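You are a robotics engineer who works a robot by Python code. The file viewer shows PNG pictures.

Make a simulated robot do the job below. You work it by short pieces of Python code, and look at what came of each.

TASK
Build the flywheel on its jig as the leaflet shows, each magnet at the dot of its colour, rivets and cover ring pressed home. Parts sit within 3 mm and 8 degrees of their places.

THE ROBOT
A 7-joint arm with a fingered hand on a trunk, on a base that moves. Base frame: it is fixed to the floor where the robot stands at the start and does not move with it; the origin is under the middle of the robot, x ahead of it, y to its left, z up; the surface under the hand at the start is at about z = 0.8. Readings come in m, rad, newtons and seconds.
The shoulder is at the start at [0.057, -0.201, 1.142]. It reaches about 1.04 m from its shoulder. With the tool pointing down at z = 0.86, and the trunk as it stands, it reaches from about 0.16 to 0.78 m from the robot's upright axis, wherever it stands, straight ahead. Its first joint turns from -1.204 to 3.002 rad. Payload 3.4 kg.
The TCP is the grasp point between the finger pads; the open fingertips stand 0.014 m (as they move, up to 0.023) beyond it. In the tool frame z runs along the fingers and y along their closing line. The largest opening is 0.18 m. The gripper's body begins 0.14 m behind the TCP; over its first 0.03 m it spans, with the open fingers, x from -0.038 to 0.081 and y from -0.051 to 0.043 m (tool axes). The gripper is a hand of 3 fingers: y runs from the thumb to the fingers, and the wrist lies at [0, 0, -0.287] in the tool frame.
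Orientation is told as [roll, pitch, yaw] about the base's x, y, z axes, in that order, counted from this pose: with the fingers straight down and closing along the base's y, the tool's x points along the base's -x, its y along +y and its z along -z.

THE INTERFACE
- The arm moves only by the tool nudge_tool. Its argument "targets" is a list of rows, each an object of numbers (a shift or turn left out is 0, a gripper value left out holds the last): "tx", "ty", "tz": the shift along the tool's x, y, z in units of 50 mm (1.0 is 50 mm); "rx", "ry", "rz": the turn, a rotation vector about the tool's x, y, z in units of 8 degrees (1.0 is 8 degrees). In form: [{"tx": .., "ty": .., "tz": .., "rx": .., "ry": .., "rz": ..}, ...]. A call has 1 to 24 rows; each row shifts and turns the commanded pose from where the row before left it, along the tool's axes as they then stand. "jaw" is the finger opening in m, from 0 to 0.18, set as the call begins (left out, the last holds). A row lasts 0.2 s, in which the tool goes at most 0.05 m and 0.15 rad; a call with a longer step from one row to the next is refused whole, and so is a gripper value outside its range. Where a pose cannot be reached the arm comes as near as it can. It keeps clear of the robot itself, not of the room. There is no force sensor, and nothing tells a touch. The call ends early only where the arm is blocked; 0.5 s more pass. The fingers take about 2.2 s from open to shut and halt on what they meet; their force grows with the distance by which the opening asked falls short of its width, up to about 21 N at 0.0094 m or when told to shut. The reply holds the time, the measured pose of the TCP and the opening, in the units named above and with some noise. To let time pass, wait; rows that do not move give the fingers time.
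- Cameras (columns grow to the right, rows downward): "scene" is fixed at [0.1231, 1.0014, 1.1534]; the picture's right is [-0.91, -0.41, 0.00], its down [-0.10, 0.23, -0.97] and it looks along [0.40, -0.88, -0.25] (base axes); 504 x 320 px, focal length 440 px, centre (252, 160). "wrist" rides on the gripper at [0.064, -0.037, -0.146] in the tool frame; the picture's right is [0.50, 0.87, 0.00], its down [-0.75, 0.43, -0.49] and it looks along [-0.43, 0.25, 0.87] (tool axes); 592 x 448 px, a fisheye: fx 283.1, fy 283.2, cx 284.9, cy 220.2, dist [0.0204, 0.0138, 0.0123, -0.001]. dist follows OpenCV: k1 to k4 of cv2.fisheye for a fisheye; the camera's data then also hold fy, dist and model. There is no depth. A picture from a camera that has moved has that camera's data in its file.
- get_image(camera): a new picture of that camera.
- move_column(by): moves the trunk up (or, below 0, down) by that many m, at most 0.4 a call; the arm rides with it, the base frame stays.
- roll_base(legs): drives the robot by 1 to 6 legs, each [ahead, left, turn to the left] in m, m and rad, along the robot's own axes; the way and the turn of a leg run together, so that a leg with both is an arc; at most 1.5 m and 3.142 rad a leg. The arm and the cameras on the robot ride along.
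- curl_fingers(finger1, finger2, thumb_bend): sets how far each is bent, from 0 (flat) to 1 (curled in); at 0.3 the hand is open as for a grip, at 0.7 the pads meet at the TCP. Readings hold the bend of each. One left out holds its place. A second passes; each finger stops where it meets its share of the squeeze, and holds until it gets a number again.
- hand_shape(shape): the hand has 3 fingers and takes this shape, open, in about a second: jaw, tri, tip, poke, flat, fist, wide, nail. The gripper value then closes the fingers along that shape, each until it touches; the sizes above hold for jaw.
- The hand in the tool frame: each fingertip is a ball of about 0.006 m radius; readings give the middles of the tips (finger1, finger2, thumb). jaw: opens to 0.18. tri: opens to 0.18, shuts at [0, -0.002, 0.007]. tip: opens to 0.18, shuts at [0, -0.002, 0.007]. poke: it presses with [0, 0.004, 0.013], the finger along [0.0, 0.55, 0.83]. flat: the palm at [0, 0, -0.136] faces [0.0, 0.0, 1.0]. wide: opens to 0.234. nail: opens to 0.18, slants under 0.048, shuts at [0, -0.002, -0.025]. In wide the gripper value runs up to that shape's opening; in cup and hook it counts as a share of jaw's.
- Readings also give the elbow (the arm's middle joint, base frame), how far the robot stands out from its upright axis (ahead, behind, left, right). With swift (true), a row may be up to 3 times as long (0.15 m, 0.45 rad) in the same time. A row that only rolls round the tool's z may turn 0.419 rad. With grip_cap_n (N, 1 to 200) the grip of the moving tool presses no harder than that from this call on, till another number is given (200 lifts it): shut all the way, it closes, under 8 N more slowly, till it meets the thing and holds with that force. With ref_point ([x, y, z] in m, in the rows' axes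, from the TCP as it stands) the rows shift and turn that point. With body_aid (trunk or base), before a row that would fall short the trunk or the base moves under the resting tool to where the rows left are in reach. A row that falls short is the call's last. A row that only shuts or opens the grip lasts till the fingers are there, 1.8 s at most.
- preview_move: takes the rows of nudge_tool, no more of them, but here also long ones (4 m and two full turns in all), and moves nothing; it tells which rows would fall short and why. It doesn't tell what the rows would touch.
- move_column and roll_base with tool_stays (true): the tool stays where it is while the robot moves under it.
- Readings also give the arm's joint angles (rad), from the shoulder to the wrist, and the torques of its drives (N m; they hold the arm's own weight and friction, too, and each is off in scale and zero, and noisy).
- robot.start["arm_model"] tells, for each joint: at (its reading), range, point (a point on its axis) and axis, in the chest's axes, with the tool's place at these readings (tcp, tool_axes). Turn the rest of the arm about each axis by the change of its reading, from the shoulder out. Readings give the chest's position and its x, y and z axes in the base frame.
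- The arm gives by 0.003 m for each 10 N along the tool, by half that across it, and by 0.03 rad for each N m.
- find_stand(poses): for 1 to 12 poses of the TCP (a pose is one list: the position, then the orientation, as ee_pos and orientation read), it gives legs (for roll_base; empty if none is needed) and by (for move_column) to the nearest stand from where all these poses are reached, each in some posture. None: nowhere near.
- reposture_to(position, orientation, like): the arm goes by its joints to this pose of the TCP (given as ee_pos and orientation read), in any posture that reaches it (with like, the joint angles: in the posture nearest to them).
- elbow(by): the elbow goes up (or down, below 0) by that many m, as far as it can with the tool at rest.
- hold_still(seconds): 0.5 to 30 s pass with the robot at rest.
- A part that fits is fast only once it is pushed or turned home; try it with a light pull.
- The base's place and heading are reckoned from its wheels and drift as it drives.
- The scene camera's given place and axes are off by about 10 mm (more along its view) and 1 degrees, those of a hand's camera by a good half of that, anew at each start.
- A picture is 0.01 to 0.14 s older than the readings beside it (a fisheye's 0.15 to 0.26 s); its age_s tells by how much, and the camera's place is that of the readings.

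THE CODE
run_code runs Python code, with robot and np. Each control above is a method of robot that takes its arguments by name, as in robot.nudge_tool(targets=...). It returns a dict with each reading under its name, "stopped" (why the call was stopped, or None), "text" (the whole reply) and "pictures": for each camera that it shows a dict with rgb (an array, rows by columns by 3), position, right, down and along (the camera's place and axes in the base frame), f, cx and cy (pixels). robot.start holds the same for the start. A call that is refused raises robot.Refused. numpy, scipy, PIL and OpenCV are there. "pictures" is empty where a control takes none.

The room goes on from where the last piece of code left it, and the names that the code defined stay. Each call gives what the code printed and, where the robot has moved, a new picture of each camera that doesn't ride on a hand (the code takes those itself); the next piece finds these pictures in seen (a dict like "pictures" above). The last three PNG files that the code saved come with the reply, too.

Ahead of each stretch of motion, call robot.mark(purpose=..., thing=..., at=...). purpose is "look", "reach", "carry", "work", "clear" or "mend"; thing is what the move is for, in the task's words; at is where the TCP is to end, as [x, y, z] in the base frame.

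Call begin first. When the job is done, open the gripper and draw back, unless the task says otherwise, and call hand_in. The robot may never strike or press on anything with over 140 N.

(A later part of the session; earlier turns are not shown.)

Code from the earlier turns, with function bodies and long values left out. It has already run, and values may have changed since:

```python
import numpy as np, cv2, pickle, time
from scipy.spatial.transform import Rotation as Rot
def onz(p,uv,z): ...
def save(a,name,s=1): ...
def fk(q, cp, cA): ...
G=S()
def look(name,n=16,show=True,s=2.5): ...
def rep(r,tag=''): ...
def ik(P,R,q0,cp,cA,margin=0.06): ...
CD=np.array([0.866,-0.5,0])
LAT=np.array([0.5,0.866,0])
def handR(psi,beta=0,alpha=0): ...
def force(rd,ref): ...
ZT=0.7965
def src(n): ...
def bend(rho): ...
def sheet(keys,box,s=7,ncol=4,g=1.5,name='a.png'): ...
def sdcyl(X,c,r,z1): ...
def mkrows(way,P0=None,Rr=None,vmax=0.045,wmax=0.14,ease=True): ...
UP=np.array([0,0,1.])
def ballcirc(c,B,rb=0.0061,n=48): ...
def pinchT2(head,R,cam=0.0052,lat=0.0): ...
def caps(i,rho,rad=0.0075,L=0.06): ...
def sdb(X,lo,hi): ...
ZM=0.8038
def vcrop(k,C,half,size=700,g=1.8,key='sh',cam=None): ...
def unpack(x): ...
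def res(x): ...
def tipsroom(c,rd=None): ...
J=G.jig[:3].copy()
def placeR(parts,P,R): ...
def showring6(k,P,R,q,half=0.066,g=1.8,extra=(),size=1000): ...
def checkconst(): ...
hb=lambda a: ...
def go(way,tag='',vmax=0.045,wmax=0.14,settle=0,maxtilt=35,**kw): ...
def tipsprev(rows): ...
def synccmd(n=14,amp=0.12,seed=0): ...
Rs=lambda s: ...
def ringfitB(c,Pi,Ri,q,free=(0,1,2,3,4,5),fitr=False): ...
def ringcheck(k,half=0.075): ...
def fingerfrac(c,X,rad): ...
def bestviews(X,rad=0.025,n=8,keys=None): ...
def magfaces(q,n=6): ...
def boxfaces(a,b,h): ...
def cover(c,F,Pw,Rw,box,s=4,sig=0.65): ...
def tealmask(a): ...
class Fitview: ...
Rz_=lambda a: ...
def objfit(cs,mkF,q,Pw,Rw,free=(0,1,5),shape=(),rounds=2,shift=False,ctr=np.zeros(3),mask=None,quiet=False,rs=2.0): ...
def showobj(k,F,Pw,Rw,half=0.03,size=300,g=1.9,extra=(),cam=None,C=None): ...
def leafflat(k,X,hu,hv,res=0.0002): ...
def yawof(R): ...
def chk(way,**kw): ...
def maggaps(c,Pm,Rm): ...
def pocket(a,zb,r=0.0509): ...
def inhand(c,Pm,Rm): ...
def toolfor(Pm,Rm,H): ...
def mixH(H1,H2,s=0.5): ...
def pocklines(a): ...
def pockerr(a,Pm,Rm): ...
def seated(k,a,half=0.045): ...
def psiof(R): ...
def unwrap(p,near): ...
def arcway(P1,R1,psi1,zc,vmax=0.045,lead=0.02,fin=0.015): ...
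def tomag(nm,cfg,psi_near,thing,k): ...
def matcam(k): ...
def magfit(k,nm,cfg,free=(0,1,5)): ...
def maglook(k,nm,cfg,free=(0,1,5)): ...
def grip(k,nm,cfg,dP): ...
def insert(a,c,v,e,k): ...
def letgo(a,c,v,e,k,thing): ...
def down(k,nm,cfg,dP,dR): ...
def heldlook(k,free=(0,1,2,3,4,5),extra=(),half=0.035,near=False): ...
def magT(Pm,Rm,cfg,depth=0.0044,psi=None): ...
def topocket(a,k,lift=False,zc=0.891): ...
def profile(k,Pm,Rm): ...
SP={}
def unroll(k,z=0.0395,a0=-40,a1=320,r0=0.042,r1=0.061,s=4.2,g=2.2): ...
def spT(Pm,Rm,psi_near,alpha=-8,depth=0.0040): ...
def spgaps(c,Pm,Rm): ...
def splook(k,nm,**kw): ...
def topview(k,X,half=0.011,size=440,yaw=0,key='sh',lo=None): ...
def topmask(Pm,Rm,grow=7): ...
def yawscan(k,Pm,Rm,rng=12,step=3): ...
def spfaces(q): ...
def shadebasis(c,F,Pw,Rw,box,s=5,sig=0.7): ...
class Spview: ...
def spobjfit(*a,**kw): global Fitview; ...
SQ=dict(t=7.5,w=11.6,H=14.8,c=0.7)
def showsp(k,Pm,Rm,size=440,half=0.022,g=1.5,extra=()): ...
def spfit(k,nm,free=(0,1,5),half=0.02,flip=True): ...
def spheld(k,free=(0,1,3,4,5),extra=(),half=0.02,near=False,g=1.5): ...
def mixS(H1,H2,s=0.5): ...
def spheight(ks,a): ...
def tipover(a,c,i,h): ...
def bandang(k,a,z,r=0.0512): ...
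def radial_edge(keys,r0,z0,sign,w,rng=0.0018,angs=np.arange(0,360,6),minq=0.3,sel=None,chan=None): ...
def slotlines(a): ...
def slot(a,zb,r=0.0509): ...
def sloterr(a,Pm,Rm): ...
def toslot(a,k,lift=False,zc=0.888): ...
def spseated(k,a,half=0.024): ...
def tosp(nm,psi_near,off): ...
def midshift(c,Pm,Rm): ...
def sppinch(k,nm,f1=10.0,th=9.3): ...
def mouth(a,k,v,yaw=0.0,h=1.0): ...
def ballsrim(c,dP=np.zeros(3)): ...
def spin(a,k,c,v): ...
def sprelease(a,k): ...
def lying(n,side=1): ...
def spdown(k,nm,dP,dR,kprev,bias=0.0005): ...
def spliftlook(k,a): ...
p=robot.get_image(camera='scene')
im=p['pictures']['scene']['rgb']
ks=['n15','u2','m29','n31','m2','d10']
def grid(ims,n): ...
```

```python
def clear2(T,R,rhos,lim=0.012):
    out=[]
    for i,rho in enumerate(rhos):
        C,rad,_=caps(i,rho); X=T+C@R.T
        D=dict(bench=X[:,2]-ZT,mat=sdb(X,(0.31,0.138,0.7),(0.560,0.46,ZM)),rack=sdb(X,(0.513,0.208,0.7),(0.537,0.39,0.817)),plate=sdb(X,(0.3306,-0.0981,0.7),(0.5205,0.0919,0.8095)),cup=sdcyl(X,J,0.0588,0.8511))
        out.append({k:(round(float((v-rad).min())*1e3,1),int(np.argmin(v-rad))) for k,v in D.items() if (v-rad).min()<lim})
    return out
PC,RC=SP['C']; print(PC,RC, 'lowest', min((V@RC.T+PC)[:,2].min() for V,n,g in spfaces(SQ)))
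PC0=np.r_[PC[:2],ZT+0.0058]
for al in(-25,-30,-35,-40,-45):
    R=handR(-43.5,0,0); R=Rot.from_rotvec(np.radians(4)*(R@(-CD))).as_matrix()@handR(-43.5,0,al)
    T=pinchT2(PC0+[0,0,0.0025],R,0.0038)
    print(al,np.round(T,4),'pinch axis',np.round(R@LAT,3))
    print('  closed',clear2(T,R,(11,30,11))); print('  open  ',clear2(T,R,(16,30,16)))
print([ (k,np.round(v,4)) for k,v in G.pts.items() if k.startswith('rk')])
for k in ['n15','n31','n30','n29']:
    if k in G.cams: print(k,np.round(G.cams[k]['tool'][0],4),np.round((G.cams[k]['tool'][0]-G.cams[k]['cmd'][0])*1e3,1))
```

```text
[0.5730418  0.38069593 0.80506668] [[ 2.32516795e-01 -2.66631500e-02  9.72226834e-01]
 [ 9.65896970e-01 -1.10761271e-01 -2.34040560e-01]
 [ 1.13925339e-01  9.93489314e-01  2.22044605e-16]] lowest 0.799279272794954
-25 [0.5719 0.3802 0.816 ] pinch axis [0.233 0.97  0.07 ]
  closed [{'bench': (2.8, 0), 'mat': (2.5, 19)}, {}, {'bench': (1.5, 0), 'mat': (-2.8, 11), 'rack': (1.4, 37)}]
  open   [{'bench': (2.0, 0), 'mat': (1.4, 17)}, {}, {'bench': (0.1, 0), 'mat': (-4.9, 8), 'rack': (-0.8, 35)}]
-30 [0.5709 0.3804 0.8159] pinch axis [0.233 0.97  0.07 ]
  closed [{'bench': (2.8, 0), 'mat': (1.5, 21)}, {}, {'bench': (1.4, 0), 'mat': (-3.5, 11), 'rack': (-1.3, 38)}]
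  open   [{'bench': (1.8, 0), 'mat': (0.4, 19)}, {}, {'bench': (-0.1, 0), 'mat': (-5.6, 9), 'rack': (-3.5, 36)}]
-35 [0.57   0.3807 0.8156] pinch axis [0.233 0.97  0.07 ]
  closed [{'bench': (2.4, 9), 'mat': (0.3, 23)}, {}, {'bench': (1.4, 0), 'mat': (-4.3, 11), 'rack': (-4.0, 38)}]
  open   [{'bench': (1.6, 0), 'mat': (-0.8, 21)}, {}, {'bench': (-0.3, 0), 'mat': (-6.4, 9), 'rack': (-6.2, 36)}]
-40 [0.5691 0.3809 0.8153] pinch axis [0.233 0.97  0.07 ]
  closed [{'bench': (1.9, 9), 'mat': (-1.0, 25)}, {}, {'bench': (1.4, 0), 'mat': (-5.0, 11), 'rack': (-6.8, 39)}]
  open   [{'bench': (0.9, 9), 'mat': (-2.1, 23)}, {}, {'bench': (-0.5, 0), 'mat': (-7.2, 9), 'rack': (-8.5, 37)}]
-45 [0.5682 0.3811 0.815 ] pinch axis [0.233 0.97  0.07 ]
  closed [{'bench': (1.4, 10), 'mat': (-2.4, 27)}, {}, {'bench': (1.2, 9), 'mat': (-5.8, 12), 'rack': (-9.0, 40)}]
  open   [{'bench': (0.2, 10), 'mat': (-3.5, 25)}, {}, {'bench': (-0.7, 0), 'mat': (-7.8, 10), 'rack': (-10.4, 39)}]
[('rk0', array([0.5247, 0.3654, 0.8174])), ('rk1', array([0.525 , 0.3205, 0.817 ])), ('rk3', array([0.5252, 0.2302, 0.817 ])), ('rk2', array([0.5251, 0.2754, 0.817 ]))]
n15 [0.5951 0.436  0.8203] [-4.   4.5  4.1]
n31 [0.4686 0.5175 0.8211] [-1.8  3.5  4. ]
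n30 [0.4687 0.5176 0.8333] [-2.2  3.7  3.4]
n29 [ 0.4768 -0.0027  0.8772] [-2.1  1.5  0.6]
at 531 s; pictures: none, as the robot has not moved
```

```python
NH=np.array([np.cos(np.radians(76.5)),np.sin(np.radians(76.5)),0]); LX=np.array([NH[1],-NH[0],0])   # LX: long axis, toward +x
Rpk=Rot.from_rotvec(np.radians(3)*LX).as_matrix()@handR(-43.5,0,3)
print('pinch axis',Rpk@LAT,'tool z',Rpk[:,2])
Xp=PC0+[0,0,0.0025]+LX*0.003; Tpk=pinchT2(Xp,Rpk,0.0038)
print(Tpk,clear2(Tpk,Rpk,(11,15,11)),clear2(Tpk,Rpk,(15,15,15)),sep='\n')
Hpk=(Rpk.T@(PC0-Tpk),Rpk.T@RC)
SQ2=dict(SQ,H=16.2,c=0.8); VS=np.vstack([V for V,n,g in spfaces(SQ2)])
for rot in(66,68,70):
  for dyaw in(0,-25):
    Q=Rz_(dyaw)@Rot.from_rotvec(-np.radians(rot)*NH).as_matrix(); Rs=Q@Rpk; Rm=Q@RC; W=VS@Rm.T
    Pm=np.array([0.5235,0.343,0.817-W[:,2].min()]); Ts=Pm-Rs@Hpk[0]
    print(rot,dyaw,'tilt',np.degrees(np.arccos(-Rs[2,2])).round(1),'T',Ts.round(4),'corner',(Pm+W[np.argmin(W[:,2])]).round(4),'lens',(Ts+Rs@[0.064,-0.037,-0.146]).round(3),'worst',(Ts+Rs@[0.081,-0.051,-0.14]).round(3),'wrist',(Ts+Rs@[0,0,-0.287]).round(3))
    print('   ',clear2(Ts,Rs,(10,15,10)),'\n   ',clear2(Ts,Rs,(18,25,18)))
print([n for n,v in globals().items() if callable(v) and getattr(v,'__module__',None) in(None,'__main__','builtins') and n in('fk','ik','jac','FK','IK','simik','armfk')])
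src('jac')
print(G.last['joint angles'],G.last.get('elbow'),G.last.keys())
```

```text
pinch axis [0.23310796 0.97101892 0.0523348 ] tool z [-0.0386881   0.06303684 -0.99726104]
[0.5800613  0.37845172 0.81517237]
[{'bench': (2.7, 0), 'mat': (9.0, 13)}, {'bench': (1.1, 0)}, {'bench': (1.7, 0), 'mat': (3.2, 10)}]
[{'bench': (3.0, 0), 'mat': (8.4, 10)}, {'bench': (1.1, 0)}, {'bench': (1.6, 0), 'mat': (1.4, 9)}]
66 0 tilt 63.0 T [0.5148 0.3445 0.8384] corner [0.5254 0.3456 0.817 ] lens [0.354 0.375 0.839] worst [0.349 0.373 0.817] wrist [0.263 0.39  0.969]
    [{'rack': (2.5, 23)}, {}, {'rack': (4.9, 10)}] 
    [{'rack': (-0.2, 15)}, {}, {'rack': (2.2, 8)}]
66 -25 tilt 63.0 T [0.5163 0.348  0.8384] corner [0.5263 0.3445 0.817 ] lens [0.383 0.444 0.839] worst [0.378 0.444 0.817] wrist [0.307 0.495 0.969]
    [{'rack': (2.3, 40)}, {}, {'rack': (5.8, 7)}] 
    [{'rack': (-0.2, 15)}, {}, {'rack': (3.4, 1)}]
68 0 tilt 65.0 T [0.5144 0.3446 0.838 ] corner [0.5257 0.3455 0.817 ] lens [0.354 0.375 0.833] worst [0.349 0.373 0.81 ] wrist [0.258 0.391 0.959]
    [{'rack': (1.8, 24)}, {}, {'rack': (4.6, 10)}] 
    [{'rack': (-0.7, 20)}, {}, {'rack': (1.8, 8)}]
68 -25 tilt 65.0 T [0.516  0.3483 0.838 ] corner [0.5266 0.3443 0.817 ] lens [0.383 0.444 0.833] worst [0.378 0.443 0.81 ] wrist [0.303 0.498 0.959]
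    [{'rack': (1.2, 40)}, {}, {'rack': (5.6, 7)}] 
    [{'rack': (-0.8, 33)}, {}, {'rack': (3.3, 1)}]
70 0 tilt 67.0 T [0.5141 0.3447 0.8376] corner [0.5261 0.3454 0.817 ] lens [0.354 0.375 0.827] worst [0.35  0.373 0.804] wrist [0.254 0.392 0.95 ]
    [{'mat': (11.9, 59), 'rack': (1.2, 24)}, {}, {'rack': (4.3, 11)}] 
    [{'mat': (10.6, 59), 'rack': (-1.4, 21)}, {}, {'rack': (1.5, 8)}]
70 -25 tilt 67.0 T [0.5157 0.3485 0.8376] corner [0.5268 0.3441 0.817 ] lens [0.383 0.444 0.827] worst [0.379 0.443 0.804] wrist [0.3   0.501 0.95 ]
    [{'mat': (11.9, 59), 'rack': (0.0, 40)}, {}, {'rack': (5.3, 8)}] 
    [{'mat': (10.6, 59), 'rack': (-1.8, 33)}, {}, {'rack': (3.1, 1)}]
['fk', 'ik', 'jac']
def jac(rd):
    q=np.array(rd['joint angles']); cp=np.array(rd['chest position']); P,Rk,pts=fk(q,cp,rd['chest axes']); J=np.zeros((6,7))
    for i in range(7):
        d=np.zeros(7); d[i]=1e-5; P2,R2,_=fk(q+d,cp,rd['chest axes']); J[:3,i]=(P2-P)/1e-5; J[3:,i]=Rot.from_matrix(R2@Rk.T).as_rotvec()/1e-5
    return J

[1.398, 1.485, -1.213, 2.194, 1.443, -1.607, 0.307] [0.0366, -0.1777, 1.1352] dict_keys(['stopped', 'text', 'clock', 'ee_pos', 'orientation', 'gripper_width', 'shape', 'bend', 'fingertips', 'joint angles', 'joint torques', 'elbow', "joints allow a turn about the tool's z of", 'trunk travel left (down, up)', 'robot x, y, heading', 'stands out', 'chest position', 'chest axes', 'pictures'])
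at 531 s; pictures: none, as the robot has not moved
```

```python
cp=np.array(G.last['chest position']); cA=G.last['chest axes']
OFFM=np.array([-0.0033,0.004,0.0035])
def simpath(poses,q=None,every=3):
    q=np.array(G.last['joint angles']) if q is None else q
    for i,(P,R) in enumerate(poses):
        qn,e1,e2=ik(P,R,q,cp,cA); dq=np.abs(qn-q).max(); q=qn; pts=fk(q,cp,cA)[2]
        if i%every==0 or i==len(poses)-1: print(i,q.round(2),'dq %.2f err %.4f %.3f'%(dq,e1,e2),'elbow',pts[3].round(2),'wrist',pts[5].round(2))
    return q
G.psi=unwrap(psiof(G.R),G.psi)
ps=mkrows(arcway(Tpk-OFFM+[0,0,0.02],Rpk,-43.5,0.884)+[(Tpk-OFFM,Rpk)]); qpk=simpath(ps,every=5)
for dyaw in(0,-20,-40):
    Q=Rz_(dyaw)@Rot.from_rotvec(-np.radians(68)*NH).as_matrix(); Rs=Q@Rpk; Rm=Q@RC; W=VS@Rm.T
    Pm=np.array([0.5235,0.343,0.817-W[:,2].min()]); Ts=Pm-Rs@Hpk[0]; print('dyaw',dyaw)
    ps=mkrows([(Tpk-OFFM+[0,0,0.03],Rpk),(Ts-OFFM+[0,0,0.02],Rs),(Ts-OFFM,Rs)],P0=Tpk-OFFM,Rr=Rpk,wmax=0.12); simpath(ps,qpk,every=2)
```

```text
0 [ 1.41  1.43 -1.21  2.18  1.45 -1.64  0.33] dq 0.06 err 0.0000 0.000 elbow [ 0.06 -0.17  1.13] wrist [ 0.38 -0.01  1.17]
5 [ 1.5   0.98 -1.26  2.03  1.49 -1.75  0.44] dq 0.10 err 0.0000 0.000 elbow [ 0.21 -0.1   1.1 ] wrist [0.47 0.15 1.17]
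10 [ 1.6   0.51 -1.36  1.63  1.54 -1.71  0.35] dq 0.09 err 0.0000 0.000 elbow [0.32 0.04 1.11] wrist [0.57 0.31 1.17]
14 [ 1.52  0.37 -1.42  1.46  1.46 -1.61  0.26] dq 0.03 err 0.0000 0.000 elbow [0.34 0.09 1.08] wrist [0.59 0.36 1.1 ]
dyaw 0
0 [ 1.56  0.37 -1.39  1.47  1.49 -1.65  0.27] dq 0.04 err 0.0000 0.000 elbow [0.34 0.09 1.1 ] wrist [0.59 0.36 1.13]
2 [ 1.54  0.48 -1.45  1.79  1.26 -1.59  0.46] dq 0.15 err 0.0000 0.000 elbow [0.32 0.05 1.09] wrist [0.52 0.37 1.13]
4 [ 1.51  0.55 -1.53  2.02  0.98 -1.59  0.64] dq 0.15 err 0.0000 0.000 elbow [0.31 0.03 1.08] wrist [0.44 0.37 1.11]
6 [ 1.47  0.57 -1.65  2.18  0.65 -1.65  0.78] dq 0.17 err 0.0000 0.000 elbow [0.3  0.02 1.06] wrist [0.37 0.38 1.08]
8 [ 1.44  0.57 -1.82  2.26  0.32 -1.74  0.9 ] dq 0.17 err 0.0000 0.000 elbow [0.3  0.02 1.05] wrist [0.31 0.39 1.03]
10 [ 1.4   0.54 -2.    2.26 -0.02 -1.86  0.99] dq 0.16 err 0.0000 0.000 elbow [0.3  0.03 1.03] wrist [0.26 0.39 0.98]
11 [ 1.38  0.53 -2.03  2.22 -0.05 -1.84  1.01] dq 0.04 err 0.0000 0.000 elbow [0.3  0.03 1.02] wrist [0.26 0.39 0.96]
dyaw -20
0 [ 1.56  0.37 -1.39  1.47  1.49 -1.65  0.27] dq 0.04 err 0.0000 0.000 elbow [0.34 0.09 1.1 ] wrist [0.59 0.36 1.13]
2 [ 1.55  0.44 -1.46  1.73  1.29 -1.62  0.51] dq 0.12 err 0.0000 0.000 elbow [0.33 0.07 1.09] wrist [0.53 0.38 1.13]
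4 [ 1.54  0.47 -1.54  1.93  1.06 -1.67  0.73] dq 0.12 err 0.0000 0.000 elbow [0.33 0.06 1.09] wrist [0.46 0.4  1.11]
6 [ 1.54  0.45 -1.65  2.05  0.84 -1.76  0.92] dq 0.11 err 0.0000 0.000 elbow [0.33 0.06 1.08] wrist [0.4  0.42 1.09]
8 [ 1.55  0.4  -1.82  2.12  0.65 -1.88  1.12] dq 0.09 err 0.0000 0.000 elbow [0.33 0.08 1.08] wrist [0.35 0.44 1.05]
10 [ 1.7   0.27 -2.11  2.15  0.64 -1.95  1.43] dq 0.18 err 0.0000 0.000 elbow [0.35 0.12 1.13] wrist [0.31 0.47 1.  ]
12 [ 1.78  0.14 -2.31  2.12  0.7  -1.94  1.66] dq 0.03 err 0.0000 0.000 elbow [0.36 0.17 1.15] wrist [0.29 0.47 0.96]
dyaw -40
0 [ 1.56  0.37 -1.39  1.47  1.49 -1.65  0.27] dq 0.04 err 0.0000 0.000 elbow [0.34 0.09 1.1 ] wrist [0.59 0.36 1.13]
2 [ 1.56  0.41 -1.46  1.68  1.32 -1.65  0.54] dq 0.13 err 0.0000 0.000 elbow [0.34 0.08 1.1 ] wrist [0.54 0.38 1.13]
4 [ 1.57  0.41 -1.54  1.83  1.14 -1.72  0.78] dq 0.12 err 0.0000 0.000 elbow [0.34 0.08 1.1 ] wrist [0.48 0.42 1.12]
6 [ 1.58  0.36 -1.65  1.92  1.   -1.82  1.02] dq 0.12 err 0.0000 0.000 elbow [0.34 0.1  1.1 ] wrist [0.44 0.45 1.09]
8 [ 1.61  0.29 -1.79  1.95  0.91 -1.94  1.24] dq 0.12 err 0.0000 0.000 elbow [0.35 0.12 1.1 ] wrist [0.4  0.49 1.06]
10 [ 1.76  0.14 -2.04  1.94  1.01 -1.95  1.54] dq 0.15 err 0.0000 0.000 elbow [0.36 0.17 1.15] wrist [0.37 0.52 1.02]
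12 [ 1.87 -0.05 -2.25  1.89  1.17 -1.95  1.81] dq 0.13 err 0.0000 0.000 elbow [0.35 0.25 1.19] wrist [0.35 0.55 0.98]
13 [ 1.83 -0.06 -2.28  1.86  1.15 -1.93  1.82] dq 0.03 err 0.0000 0.000 elbow [0.35 0.25 1.17] wrist [0.35 0.55 0.96]
at 531 s; pictures: none, as the robot has not moved
```

```python
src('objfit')
Th=Tpk-OFFM+[0,0,0.013]
robot.mark(purpose='reach',thing='spacer',at=(Tpk-OFFM).tolist()); G.psi=unwrap(psiof(G.R),G.psi)
way=arcway(Th+[0,0,0.008],Rpk,-43.5,0.888,fin=0.02)+[(Th,Rpk,0.01)]
print([np.round(w[0],3).tolist() for w in way])
assert chk(way); r=go(way,'reach',settle=1); G.psi=-43.5; assert not r['stopped']
r=robot.curl_fingers(finger2=bend(17)); rep(r,'f2 in')
look('p1',n=30,show=True); c=matcam('p1')
```

```text
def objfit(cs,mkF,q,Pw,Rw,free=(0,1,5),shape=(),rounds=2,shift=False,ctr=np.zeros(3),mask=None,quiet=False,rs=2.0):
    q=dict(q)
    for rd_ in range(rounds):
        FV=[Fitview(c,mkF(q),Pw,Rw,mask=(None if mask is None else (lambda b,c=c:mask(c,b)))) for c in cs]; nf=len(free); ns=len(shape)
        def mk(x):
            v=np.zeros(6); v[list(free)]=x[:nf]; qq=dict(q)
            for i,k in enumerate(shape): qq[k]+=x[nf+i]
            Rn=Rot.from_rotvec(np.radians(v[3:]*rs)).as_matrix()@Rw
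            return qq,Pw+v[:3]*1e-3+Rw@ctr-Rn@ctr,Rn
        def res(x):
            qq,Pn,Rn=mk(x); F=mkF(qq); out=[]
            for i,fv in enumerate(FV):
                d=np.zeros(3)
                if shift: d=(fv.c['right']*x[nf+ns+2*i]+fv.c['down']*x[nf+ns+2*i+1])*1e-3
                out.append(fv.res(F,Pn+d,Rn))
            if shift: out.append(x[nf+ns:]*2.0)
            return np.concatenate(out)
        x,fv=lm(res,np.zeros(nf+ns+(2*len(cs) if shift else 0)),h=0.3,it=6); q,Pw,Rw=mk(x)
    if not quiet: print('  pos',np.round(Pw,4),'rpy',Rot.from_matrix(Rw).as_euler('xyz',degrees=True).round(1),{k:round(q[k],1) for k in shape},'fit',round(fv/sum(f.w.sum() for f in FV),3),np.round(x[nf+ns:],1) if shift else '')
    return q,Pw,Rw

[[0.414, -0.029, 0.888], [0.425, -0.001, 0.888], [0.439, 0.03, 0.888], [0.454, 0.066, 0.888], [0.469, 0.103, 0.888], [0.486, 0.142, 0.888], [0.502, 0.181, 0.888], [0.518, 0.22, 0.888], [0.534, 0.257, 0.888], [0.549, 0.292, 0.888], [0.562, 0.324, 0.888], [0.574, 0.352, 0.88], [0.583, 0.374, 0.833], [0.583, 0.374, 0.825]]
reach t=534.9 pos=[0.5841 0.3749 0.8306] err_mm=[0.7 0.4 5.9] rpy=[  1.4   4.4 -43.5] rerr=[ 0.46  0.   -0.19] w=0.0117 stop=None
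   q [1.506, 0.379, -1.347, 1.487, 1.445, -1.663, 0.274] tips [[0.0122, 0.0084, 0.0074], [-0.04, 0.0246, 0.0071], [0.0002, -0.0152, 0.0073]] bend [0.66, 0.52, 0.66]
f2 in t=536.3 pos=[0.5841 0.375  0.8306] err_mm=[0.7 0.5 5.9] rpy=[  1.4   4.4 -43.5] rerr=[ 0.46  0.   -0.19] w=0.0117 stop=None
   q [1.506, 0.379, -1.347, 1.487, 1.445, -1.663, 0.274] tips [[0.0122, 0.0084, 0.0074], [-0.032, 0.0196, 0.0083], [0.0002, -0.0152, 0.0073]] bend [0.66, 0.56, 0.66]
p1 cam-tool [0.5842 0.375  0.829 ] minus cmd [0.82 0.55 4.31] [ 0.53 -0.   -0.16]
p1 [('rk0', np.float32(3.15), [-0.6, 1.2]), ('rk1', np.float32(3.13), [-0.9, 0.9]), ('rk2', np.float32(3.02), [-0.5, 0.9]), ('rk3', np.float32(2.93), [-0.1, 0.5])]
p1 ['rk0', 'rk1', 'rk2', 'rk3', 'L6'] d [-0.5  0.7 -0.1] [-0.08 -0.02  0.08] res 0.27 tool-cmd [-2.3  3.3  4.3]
at 536 s; pictures: scene, p1.png
```

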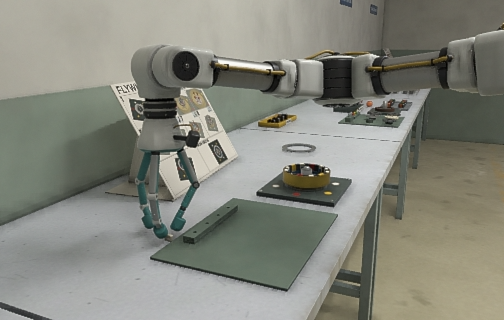

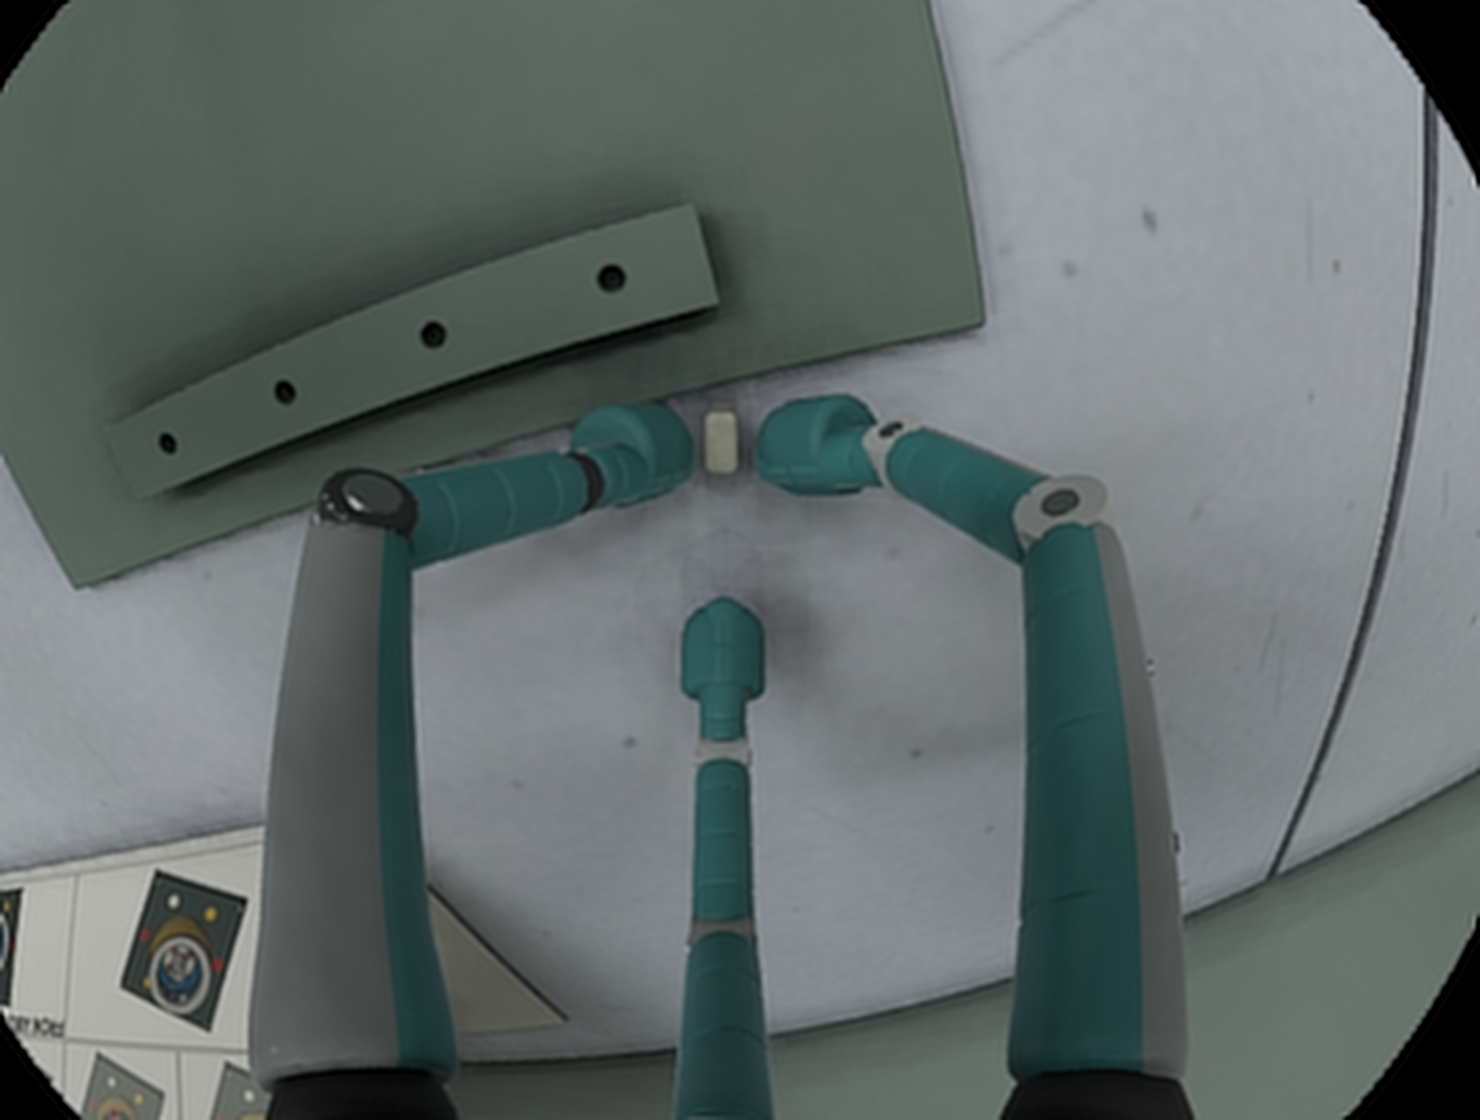

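```python
cs=[G.cams[k] for k in['p1','n15','u2','m29','n31','m2','d10']]
q1,Pm,Rm=spobjfit(cs,spfaces,SQ2,PC0+[0,0,0.001],RC,free=(0,1,2,5),shape=('H','w','t'),rounds=3,rs=4)
print(q1,'lowest',min((V@Rm.T+Pm)[:,2].min() for V,n,g in spfaces(q1)))
q2,Pm2,Rm2=spobjfit(cs[:1],spfaces,SQ2,np.r_[Pm[:2],0.8030],RC,free=(0,1,5),rounds=3,rs=4)
SQs=dict(SQ); SQ.update(H=16.2)
save(grid([showsp(k,Pm,Rm,size=440,half=0.02,extra=[ballcirc(c,t) for t in tipsroom(c)] if k=='p1' else ()) for k in ['p1','n15','u2','m29','n31','d10']],3),'a.png'); SQ.update(SQs)
print(np.round(tipsroom(c),4),c['tool'][0],Tpk)
```

```text
pos [0.5734 0.381  0.8035] rpy [90.  -6.5 76. ] {'H': np.float64(16.4), 'w': np.float64(11.5), 't': np.float64(8.0)} fit 0.259 
{'t': np.float64(8.025231560150132), 'w': np.float64(11.545696103588783), 'H': np.float64(16.366012708083968), 'c': 0.8} lowest 0.7976963071573814
  pos [0.5734 0.381  0.803 ] rpy [90.  -6.5 77.1] {} fit 0.179 
[[0.5791 0.3926 0.8194]
 [0.6188 0.3704 0.8163]
 [0.5715 0.3673 0.8179]] [0.58106433 0.37774071 0.8289235 ] [0.5800613  0.37845172 0.81517237]
at 536 s; pictures: a.png
```

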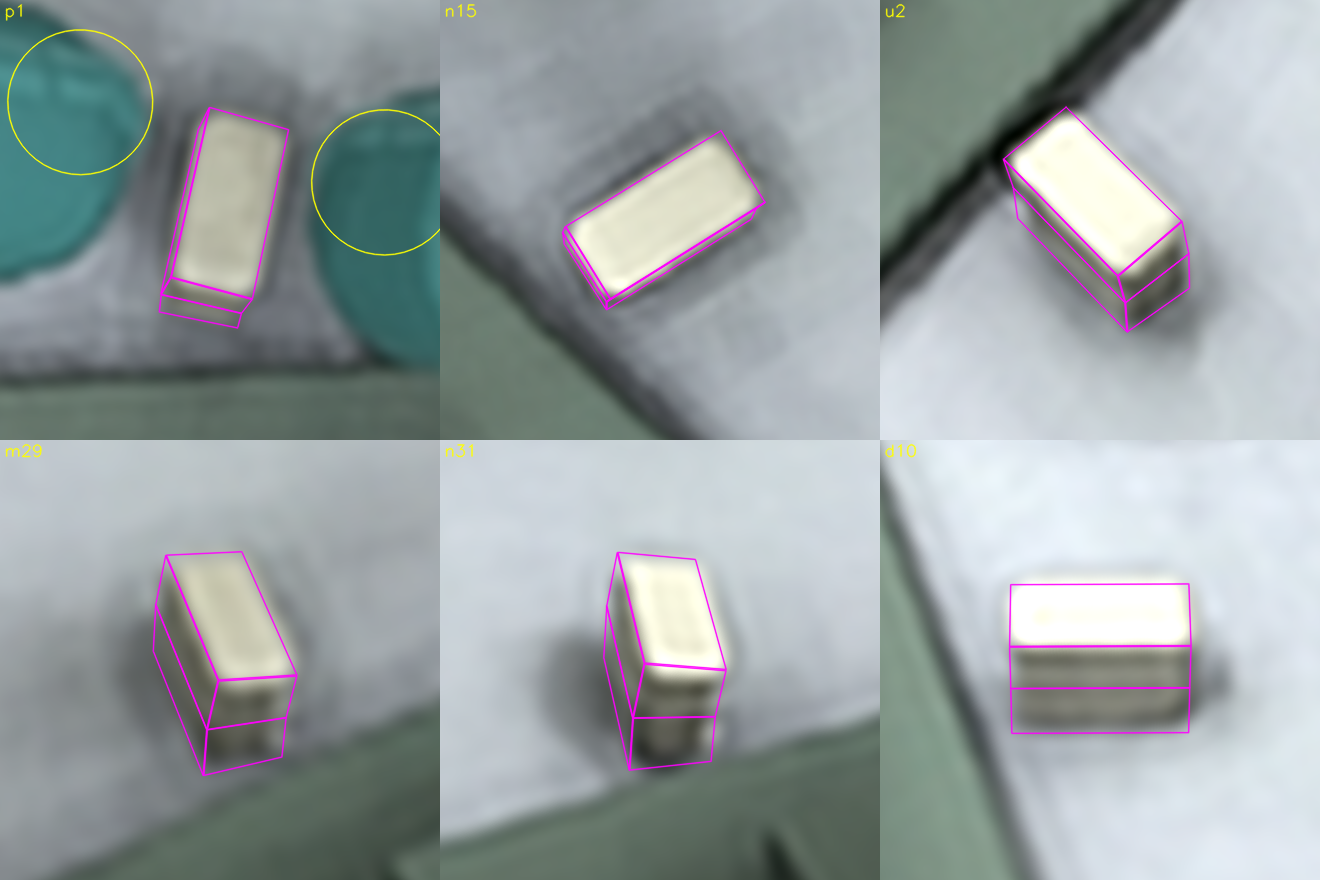

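```python
PC1=np.array([0.5734,0.3810,0.8032]); RC1=Rm2.copy(); SP['C']=(PC1,RC1)
Xp=PC1+[0,0,0.0022]+LX*0.003; Tpk=pinchT2(Xp,Rpk,0.0038)+NH*0.0004
dP=Tpk-c['tool'][0]; print(np.round(dP*1e3,1))
Pdown=G.P+dP
r=go([(G.P+dP*[1,1,0.5],None,0.004)],'down',settle=2,grip_cap_n=20)
```

```text
[ -0.6   1.4 -13.2]
down t=537.3 pos=[0.5843 0.3771 0.8238] err_mm=[1.5 1.2 5.7] rpy=[  1.4   4.4 -43.5] rerr=[ 0.46  0.   -0.19] w=0.0117 stop=None
   q [1.497, 0.375, -1.351, 1.485, 1.438, -1.656, 0.274] tips [[0.0122, 0.0084, 0.0074], [-0.0158, 0.0089, 0.0068], [0.0002, -0.0152, 0.0073]] bend [0.66, 0.65, 0.66]
at 537 s; pictures: scene
```

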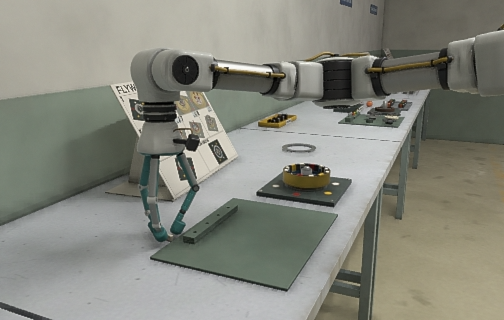

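```python
def lyview(k,free=(0,1,5),Pm=None,Rm=None,fit=True,half=0.02,g=1.5):
    look(k,n=30,show=False); c=matcam(k); Pm=SP['C'][0] if Pm is None else Pm; Rm=SP['C'][1] if Rm is None else Rm
    if fit: q,Pm,Rm=spobjfit([c],spfaces,SQ2,Pm,Rm,free=free,rounds=3,rs=4)
    spgaps(c,Pm,Rm); print('  tips',np.round(tipsroom(c),4).tolist())
    sv=dict(SQ); SQ.update(H=16.2)
    save(np.hstack([showsp(k,Pm,Rm,size=600,half=half,g=g,extra=[ballcirc(c,t) for t in tipsroom(c)]),vcrop(k,Pm,half,size=600,g=g)[0]]),'a.png'); SQ.update(sv)
    return c,Pm,Rm
c,Pm,Rm=lyview('p2')
Tg=pinchT2(Pm+[0,0,0.0022]+LX*0.003,c['tool'][1],0.0038)+NH*0.0004; dP=Tg-c['tool'][0]; print(np.round(dP*1e3,1))
assert np.abs(dP[:2]).max()<0.002 and -0.008<dP[2]<-0.005
ref=G.last
r=go([(G.P+dP,None,0.003)],'down',settle=3,grip_cap_n=3); print(force(G.last,ref))
c,Pm,Rm=lyview('p3')
Tg=pinchT2(Pm+[0,0,0.0022]+LX*0.003,c['tool'][1],0.0038)+NH*0.0004; dP=Tg-c['tool'][0]; print(np.round(dP*1e3,1))
```

```text
p2 cam-tool [0.5846 0.3769 0.8231] minus cmd [1.78 1.08 4.97] [ 0.5  -0.08 -0.15]
p2 [('rk0', np.float32(3.2), [-0.5, 2.2]), ('rk1', np.float32(3.11), [-0.6, 1.8]), ('rk2', np.float32(3.03), [-0.1, 1.5]), ('rk3', np.float32(2.92), [0.3, 1.2])]
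p2 ['rk0', 'rk1', 'rk2', 'rk3', 'L6'] d [-1.   0.8  0.2] [-0.05  0.02  0.08] res 0.21 tool-cmd [-1.8  3.9  5.2]
  pos [0.5734 0.381  0.8032] rpy [90.  -6.5 77.9] {} fit 0.274 
  tips in the spacer frame (n,t,z) [[15.6, 8.9, 2.6], [-10.8, 10.4, 0.5]]
  tips [[0.579, 0.3946, 0.8138], [0.5996, 0.3758, 0.8117], [0.5714, 0.3693, 0.8123]]
[-0.4 -0.7 -7.5]
down t=538.6 pos=[0.5835 0.3747 0.817 ] err_mm=[ 1.1 -0.5  6.4] rpy=[  1.4   4.4 -43.5] rerr=[ 0.46  0.   -0.19] w=0.0117 stop=None
   q [1.487, 0.377, -1.354, 1.487, 1.429, -1.646, 0.272] tips [[0.0122, 0.0084, 0.0074], [-0.0158, 0.0089, 0.0068], [0.0002, -0.0152, 0.0073]] bend [0.66, 0.65, 0.66]
[ 0.1 -0.2 -0.2]
p3 cam-tool [0.5833 0.3753 0.8154] minus cmd [0.98 0.17 4.78] [ 0.46 -0.06 -0.06]
p3 [('rk0', np.float32(3.17), [-2.2, 2.4]), ('rk1', np.float32(3.15), [-2.0, 2.2]), ('rk2', np.float32(3.06), [-1.2, 2.0]), ('rk3', np.float32(2.97), [-0.5, 1.6])]
p3 ['rk0', 'rk1', 'rk2', 'rk3', 'L6'] d [-0.9  1.5  0. ] [-0.06  0.01  0.  ] res 0.23 tool-cmd [-2.5  3.8  4.8]
  pos [0.5733 0.3809 0.8032] rpy [90.  -6.5 76.9] {} fit 0.248 
  tips in the spacer frame (n,t,z) [[13.8, 1.1, 1.6], [-12.6, 2.6, -0.0]]
  tips [[0.5779, 0.3938, 0.8059], [0.5985, 0.3749, 0.8038], [0.5703, 0.3684, 0.8044]]
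[0.5 0.1 0.4]
at 539 s; pictures: scene, a.png
```

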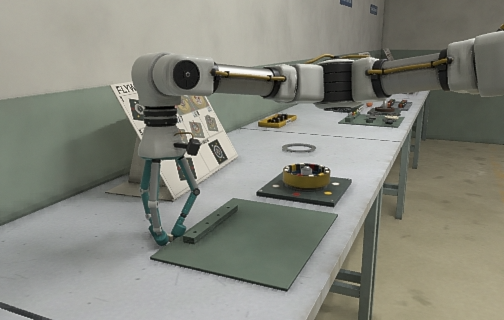

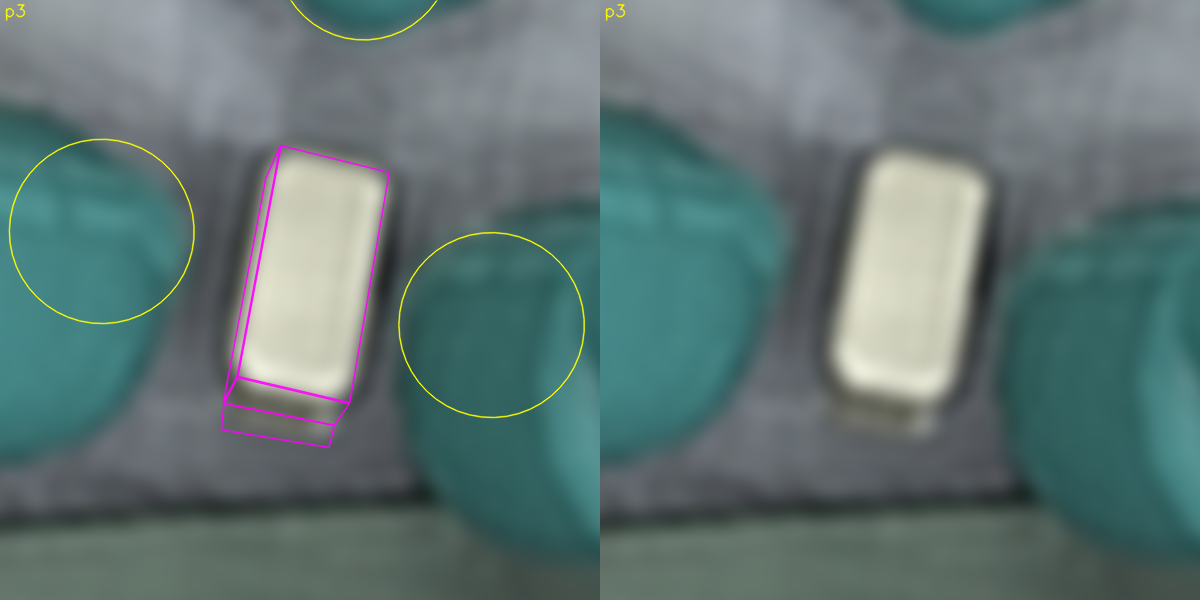

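```python
r=robot.curl_fingers(finger1=bend(9.6),thumb_bend=bend(7.6)); rep(r,'pinch')
r=go([(G.P,None)],'wait',settle=1)
c,Pm,Rm=lyview('p4'); t=np.array(tipsroom(c))[[0,2]]; print('tip distance',np.linalg.norm(t[0]-t[1])*1e3); G.H=inhand(c,Pm,Rm)
```

```text
pinch t=540.0 pos=[0.5835 0.3748 0.8171] err_mm=[ 1.1 -0.4  6.5] rpy=[  1.4   4.4 -43.5] rerr=[ 0.46  0.   -0.19] w=0.0038 stop=None
   q [1.487, 0.377, -1.354, 1.487, 1.429, -1.646, 0.272] tips [[0.0089, 0.0048, 0.0084], [-0.0158, 0.0089, 0.0068], [-0.0001, -0.0122, 0.0072]] bend [0.68, 0.65, 0.68]
wait t=540.8 pos=[0.5834 0.3747 0.8172] err_mm=[ 1.  -0.5  6.6] rpy=[  1.4   4.4 -43.5] rerr=[ 0.46  0.   -0.19] w=0.0019 stop=None
   q [1.487, 0.377, -1.354, 1.487, 1.429, -1.648, 0.272] tips [[0.0089, 0.0048, 0.0084], [-0.0158, 0.0089, 0.0068], [0.0002, -0.0091, 0.0085]] bend [0.68, 0.65, 0.69]
p4 cam-tool [0.5833 0.3753 0.8155] minus cmd [0.97 0.17 4.97] [ 0.46 -0.06 -0.07]
p4 [('rk0', np.float32(3.18), [-2.1, 2.4]), ('rk1', np.float32(3.15), [-2.0, 2.3]), ('rk2', np.float32(3.06), [-1.3, 2.1]), ('rk3', np.float32(2.95), [-0.6, 1.7])]
p4 ['rk0', 'rk1', 'rk2', 'rk3', 'L6'] d [-0.9  1.5 -0.1] [-0.06  0.01  0.01] res 0.24 tool-cmd [-2.5  3.7  4.9]
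  pos [0.5747 0.3806 0.8032] rpy [90.  -6.5 72. ] {} fit 0.377 
  tips in the spacer frame (n,t,z) [[9.0, 1.4, 0.4], [-7.2, 2.2, 2.2]]
  tips [[0.5778, 0.3889, 0.8056], [0.5985, 0.3749, 0.8038], [0.5745, 0.3728, 0.8046]]
tip distance 16.398170629676954
at 541 s; pictures: scene, a.png
```

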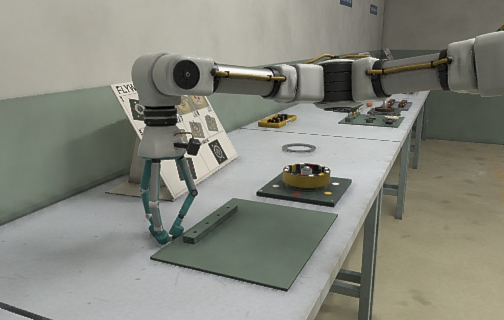

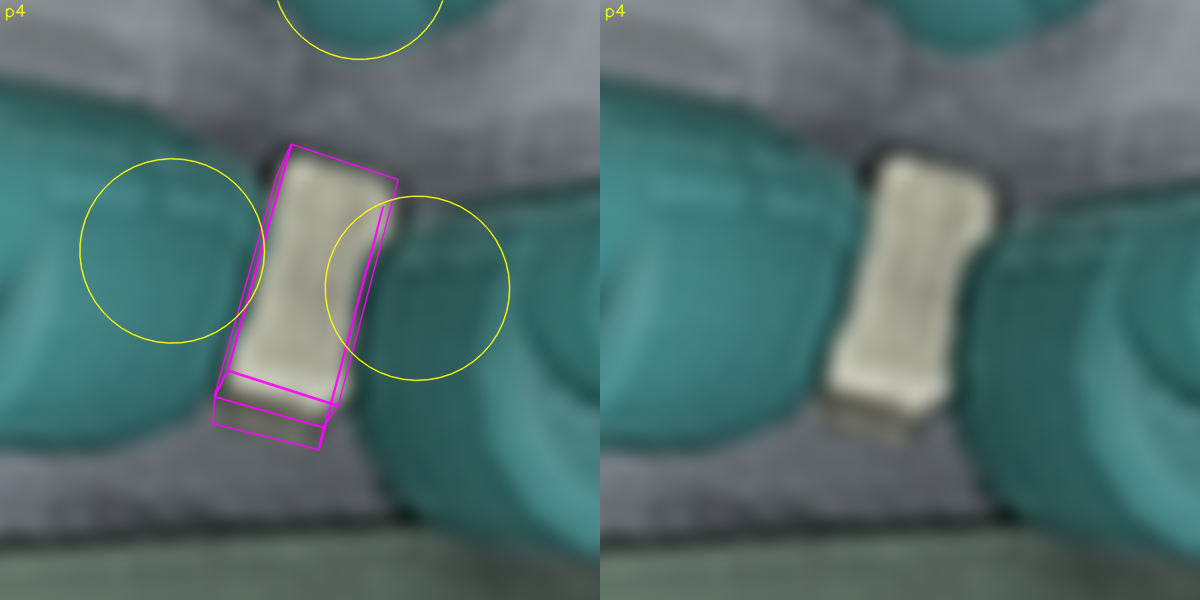

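```python
robot.mark(purpose='carry',thing='spacer',at=[0.518,0.378,0.834])
r=go([(G.P+[0,0,0.006],None,0.003),(G.P+[0,0,0.032],None,0.012)],'lift',settle=3)
look('p5',n=4,show=False); c=matcam('p5'); P_,R_=c['tool']; Pi,Ri=P_+R_@G.H[0],R_@G.H[1]
c,Pm,Rm=lyview('p5',Pm=Pi,Rm=Ri,free=(0,1,5)); print(np.round((Pm-Pi)*1e3,1))
# rack outline from view p1
c1=G.cams['p1']
for uv in [(693,204),(719,303),(143,497),(105,423)]: print(np.round(onz(c1,np.array(uv)/2.5-0.3,0.817),4))
```

```text
lift t=542.5 pos=[0.5844 0.3757 0.8478] err_mm=[2.  0.5 5.2] rpy=[  1.4   4.4 -43.5] rerr=[ 0.46  0.   -0.19] w=0.0019 stop=None
   q [1.539, 0.379, -1.344, 1.494, 1.475, -1.682, 0.284] tips [[0.0102, 0.0053, 0.0086], [-0.0158, 0.0089, 0.0068], [0.0006, -0.0085, 0.008]] bend [0.68, 0.65, 0.69]
p5 cam-tool [0.583  0.3753 0.8482] minus cmd [0.66 0.09 5.62] [ 0.55 -0.02 -0.17]
p5 [('rk0', np.float32(3.11), [-2.3, 0.9]), ('rk1', np.float32(3.08), [-2.7, 0.8]), ('rk2', np.float32(3.0), [-2.3, 0.8]), ('rk3', np.float32(2.87), [-1.8, 0.6])]
p5 ['rk0', 'rk1', 'rk2', 'rk3', 'L6', 'L10'] d [-0.1  1.7 -0.7] [-0.1  -0.06  0.06] res 0.23 tool-cmd [-2.   3.9  4.9]
p5 cam-tool [0.583  0.3753 0.8482] minus cmd [0.66 0.09 5.62] [ 0.55 -0.02 -0.17]
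p5 [('rk0', np.float32(3.11), [-2.3, 0.9]), ('rk1', np.float32(3.08), [-2.7, 0.8]), ('rk2', np.float32(3.0), [-2.3, 0.8]), ('rk3', np.float32(2.87), [-1.8, 0.6])]
p5 ['rk0', 'rk1', 'rk2', 'rk3', 'L6', 'L10'] d [-0.   1.7 -0.7] [-0.1  -0.06  0.06] res 0.23 tool-cmd [-2.   3.9  5. ]
  pos [0.5753 0.3823 0.8353] rpy [90.  -6.6 86.4] {} fit 0.376 
  tips in the spacer frame (n,t,z) [[8.4, 1.6, 1.9], [-8.3, 2.4, 0.4]]
  tips [[0.5777, 0.3903, 0.8378], [0.599, 0.3751, 0.8359], [0.5752, 0.3737, 0.8367]]
[0.  1.5 0. ]
[0.5131 0.3877 0.817 ]
[0.5369 0.388  0.817 ]
[0.5369 0.2114 0.817 ]
[0.512  0.2103 0.817 ]
at 543 s; pictures: scene, a.png
```

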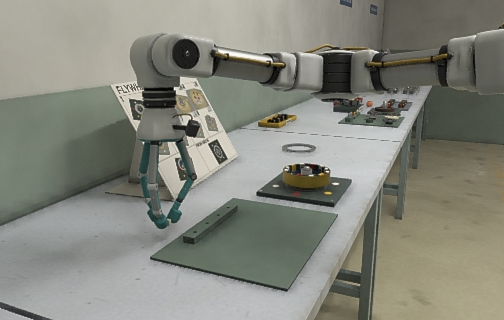

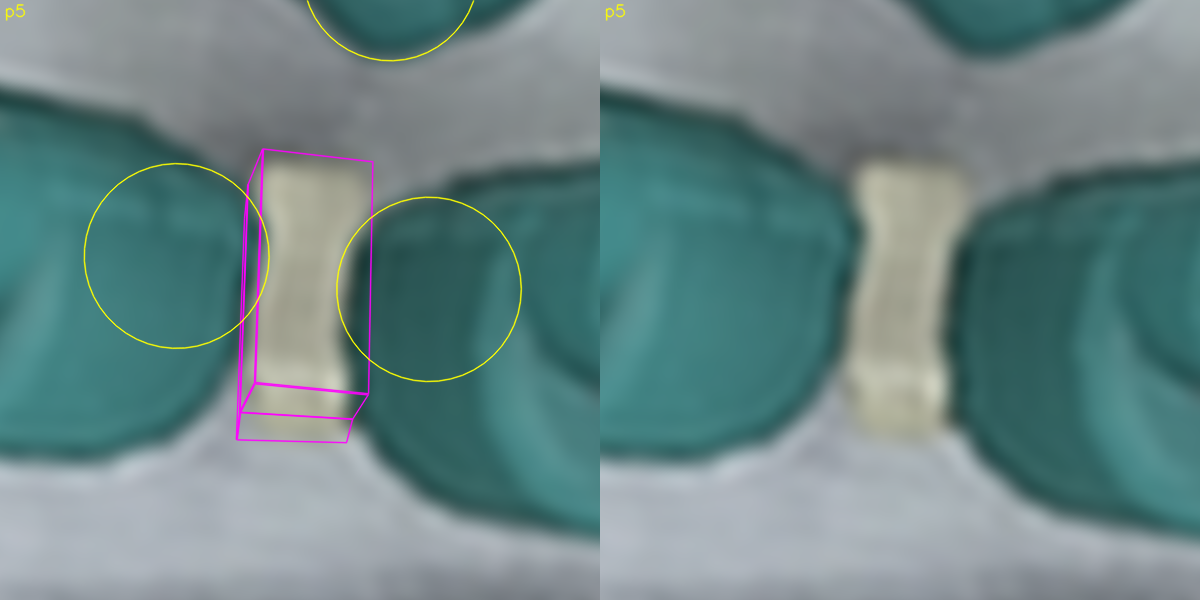

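```python
Rm=Rz_(-2)@Rm; G.H=inhand(c,Pm,Rm); P_,R_=c['tool']; Rerr=R_@G.R.T; print(np.degrees(Rot.from_matrix(Rerr).as_rotvec()))
ax=np.cross(UP,Rm[:,2]); ax/=np.linalg.norm(ax); print('axis',ax,np.degrees(np.arctan2(ax[1],ax[0])))
def standpose(rot,dyaw,xy):
    Q=Rz_(dyaw)@Rot.from_rotvec(-np.radians(rot)*ax).as_matrix(); Rs=Q@R_; Ro=Q@Rm; W=VS@Ro.T
    Po=np.array([xy[0],xy[1],0.817-W[:,2].min()]); return Po-Rs@G.H[0],Rs,Po,Ro,Po+W[np.argmin(W[:,2])]
for rot,dyaw,xy in[(68,0,(0.5245,0.3785)),(68,5,(0.5245,0.3785)),(68,0,(0.5235,0.343)),(66,0,(0.5245,0.3785))]:
    Ts,Rs,Po,Ro,cor=standpose(rot,dyaw,xy)
    print(rot,dyaw,'tilt',np.degrees(np.arccos(-Rs[2,2])).round(1),'T',Ts.round(4),'corner',cor.round(4),'lens',(Ts+Rs@[0.064,-0.037,-0.146]).round(3),'worst',(Ts+Rs@[0.081,-0.051,-0.14]).round(3),'wrist',(Ts+Rs@[0,0,-0.287]).round(3),'LAT',(Rs@LAT).round(2))
    print('   ',clear2(Ts,Rs,(10,18,9)),'\n   ',clear2(Ts,Rs,(16,18,16)))
Ts,Rs,Po,Ro,cor=standpose(68,0,(0.5245,0.3785))
simpath(mkrows([(Ts-OFFM+[0,0,0.02],Rs),(Ts-OFFM,Rs)],wmax=0.12),every=2)
```

```text
[ 0.44807108 -0.08380968 -0.1137999 ]
axis [ 0.09848022  0.99513901 -0.        ] 84.3483386246622
68 0 tilt 65.5 T [0.5149 0.3768 0.836 ] corner [0.5264 0.3813 0.817 ] lens [0.352 0.393 0.83 ] worst [0.349 0.393 0.808] wrist [0.254 0.383 0.955] LAT [0.09 0.98 0.15]
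    [{'rack': (4.7, 9)}, {}, {'rack': (0.5, 14)}] 
    [{'rack': (4.7, 2)}, {}, {'mat': (9.7, 15), 'rack': (-2.5, 10)}]
68 5 tilt 65.5 T [0.5151 0.3759 0.836 ] corner [0.5261 0.3814 0.817 ] lens [0.352 0.378 0.83 ] worst [0.348 0.378 0.808] wrist [0.254 0.36  0.955] LAT [0.01 0.99 0.15]
    [{'rack': (4.6, 9)}, {}, {'rack': (0.1, 15)}] 
    [{'rack': (4.6, 3)}, {}, {'mat': (9.7, 15), 'rack': (-2.9, 12)}]
68 0 tilt 65.5 T [0.5139 0.3413 0.836 ] corner [0.5254 0.3458 0.817 ] lens [0.351 0.358 0.83 ] worst [0.348 0.358 0.808] wrist [0.253 0.348 0.955] LAT [0.09 0.98 0.15]
    [{'rack': (3.1, 15)}, {}, {'rack': (0.7, 13)}] 
    [{'rack': (1.6, 15)}, {}, {'mat': (9.7, 15), 'rack': (-2.3, 9)}]
66 0 tilt 63.5 T [0.5153 0.3767 0.8364] corner [0.5261 0.3813 0.817 ] lens [0.352 0.393 0.836] worst [0.348 0.393 0.814] wrist [0.258 0.383 0.964] LAT [0.1  0.98 0.15]
    [{'rack': (5.0, 8)}, {}, {'rack': (0.9, 14)}] 
    [{'rack': (4.8, 2)}, {}, {'mat': (10.2, 15), 'rack': (-2.1, 10)}]
0 [ 1.51  0.43 -1.37  1.65  1.36 -1.63  0.37] dq 0.15 err 0.0000 0.000 elbow [0.33 0.07 1.08] wrist [0.55 0.36 1.13]
2 [ 1.47  0.52 -1.43  1.93  1.1  -1.58  0.54] dq 0.14 err 0.0000 0.000 elbow [0.31 0.04 1.07] wrist [0.47 0.37 1.12]
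4 [ 1.42  0.58 -1.52  2.12  0.77 -1.58  0.69] dq 0.17 err 0.0000 0.000 elbow [0.3  0.02 1.05] wrist [0.4  0.37 1.09]
6 [ 1.36  0.59 -1.65  2.24  0.4  -1.62  0.82] dq 0.19 err 0.0000 0.000 elbow [0.29 0.01 1.03] wrist [0.33 0.37 1.05]
8 [ 1.3   0.59 -1.81  2.26  0.02 -1.68  0.91] dq 0.19 err 0.0000 0.000 elbow [0.28 0.02 1.  ] wrist [0.28 0.38 1.  ]
10 [ 1.24  0.57 -1.91  2.21 -0.2  -1.69  0.97] dq 0.04 err 0.0000 0.000 elbow [0.27 0.02 0.98] wrist [0.26 0.38 0.95]
at 543 s; pictures: none, as the robot has not moved
```

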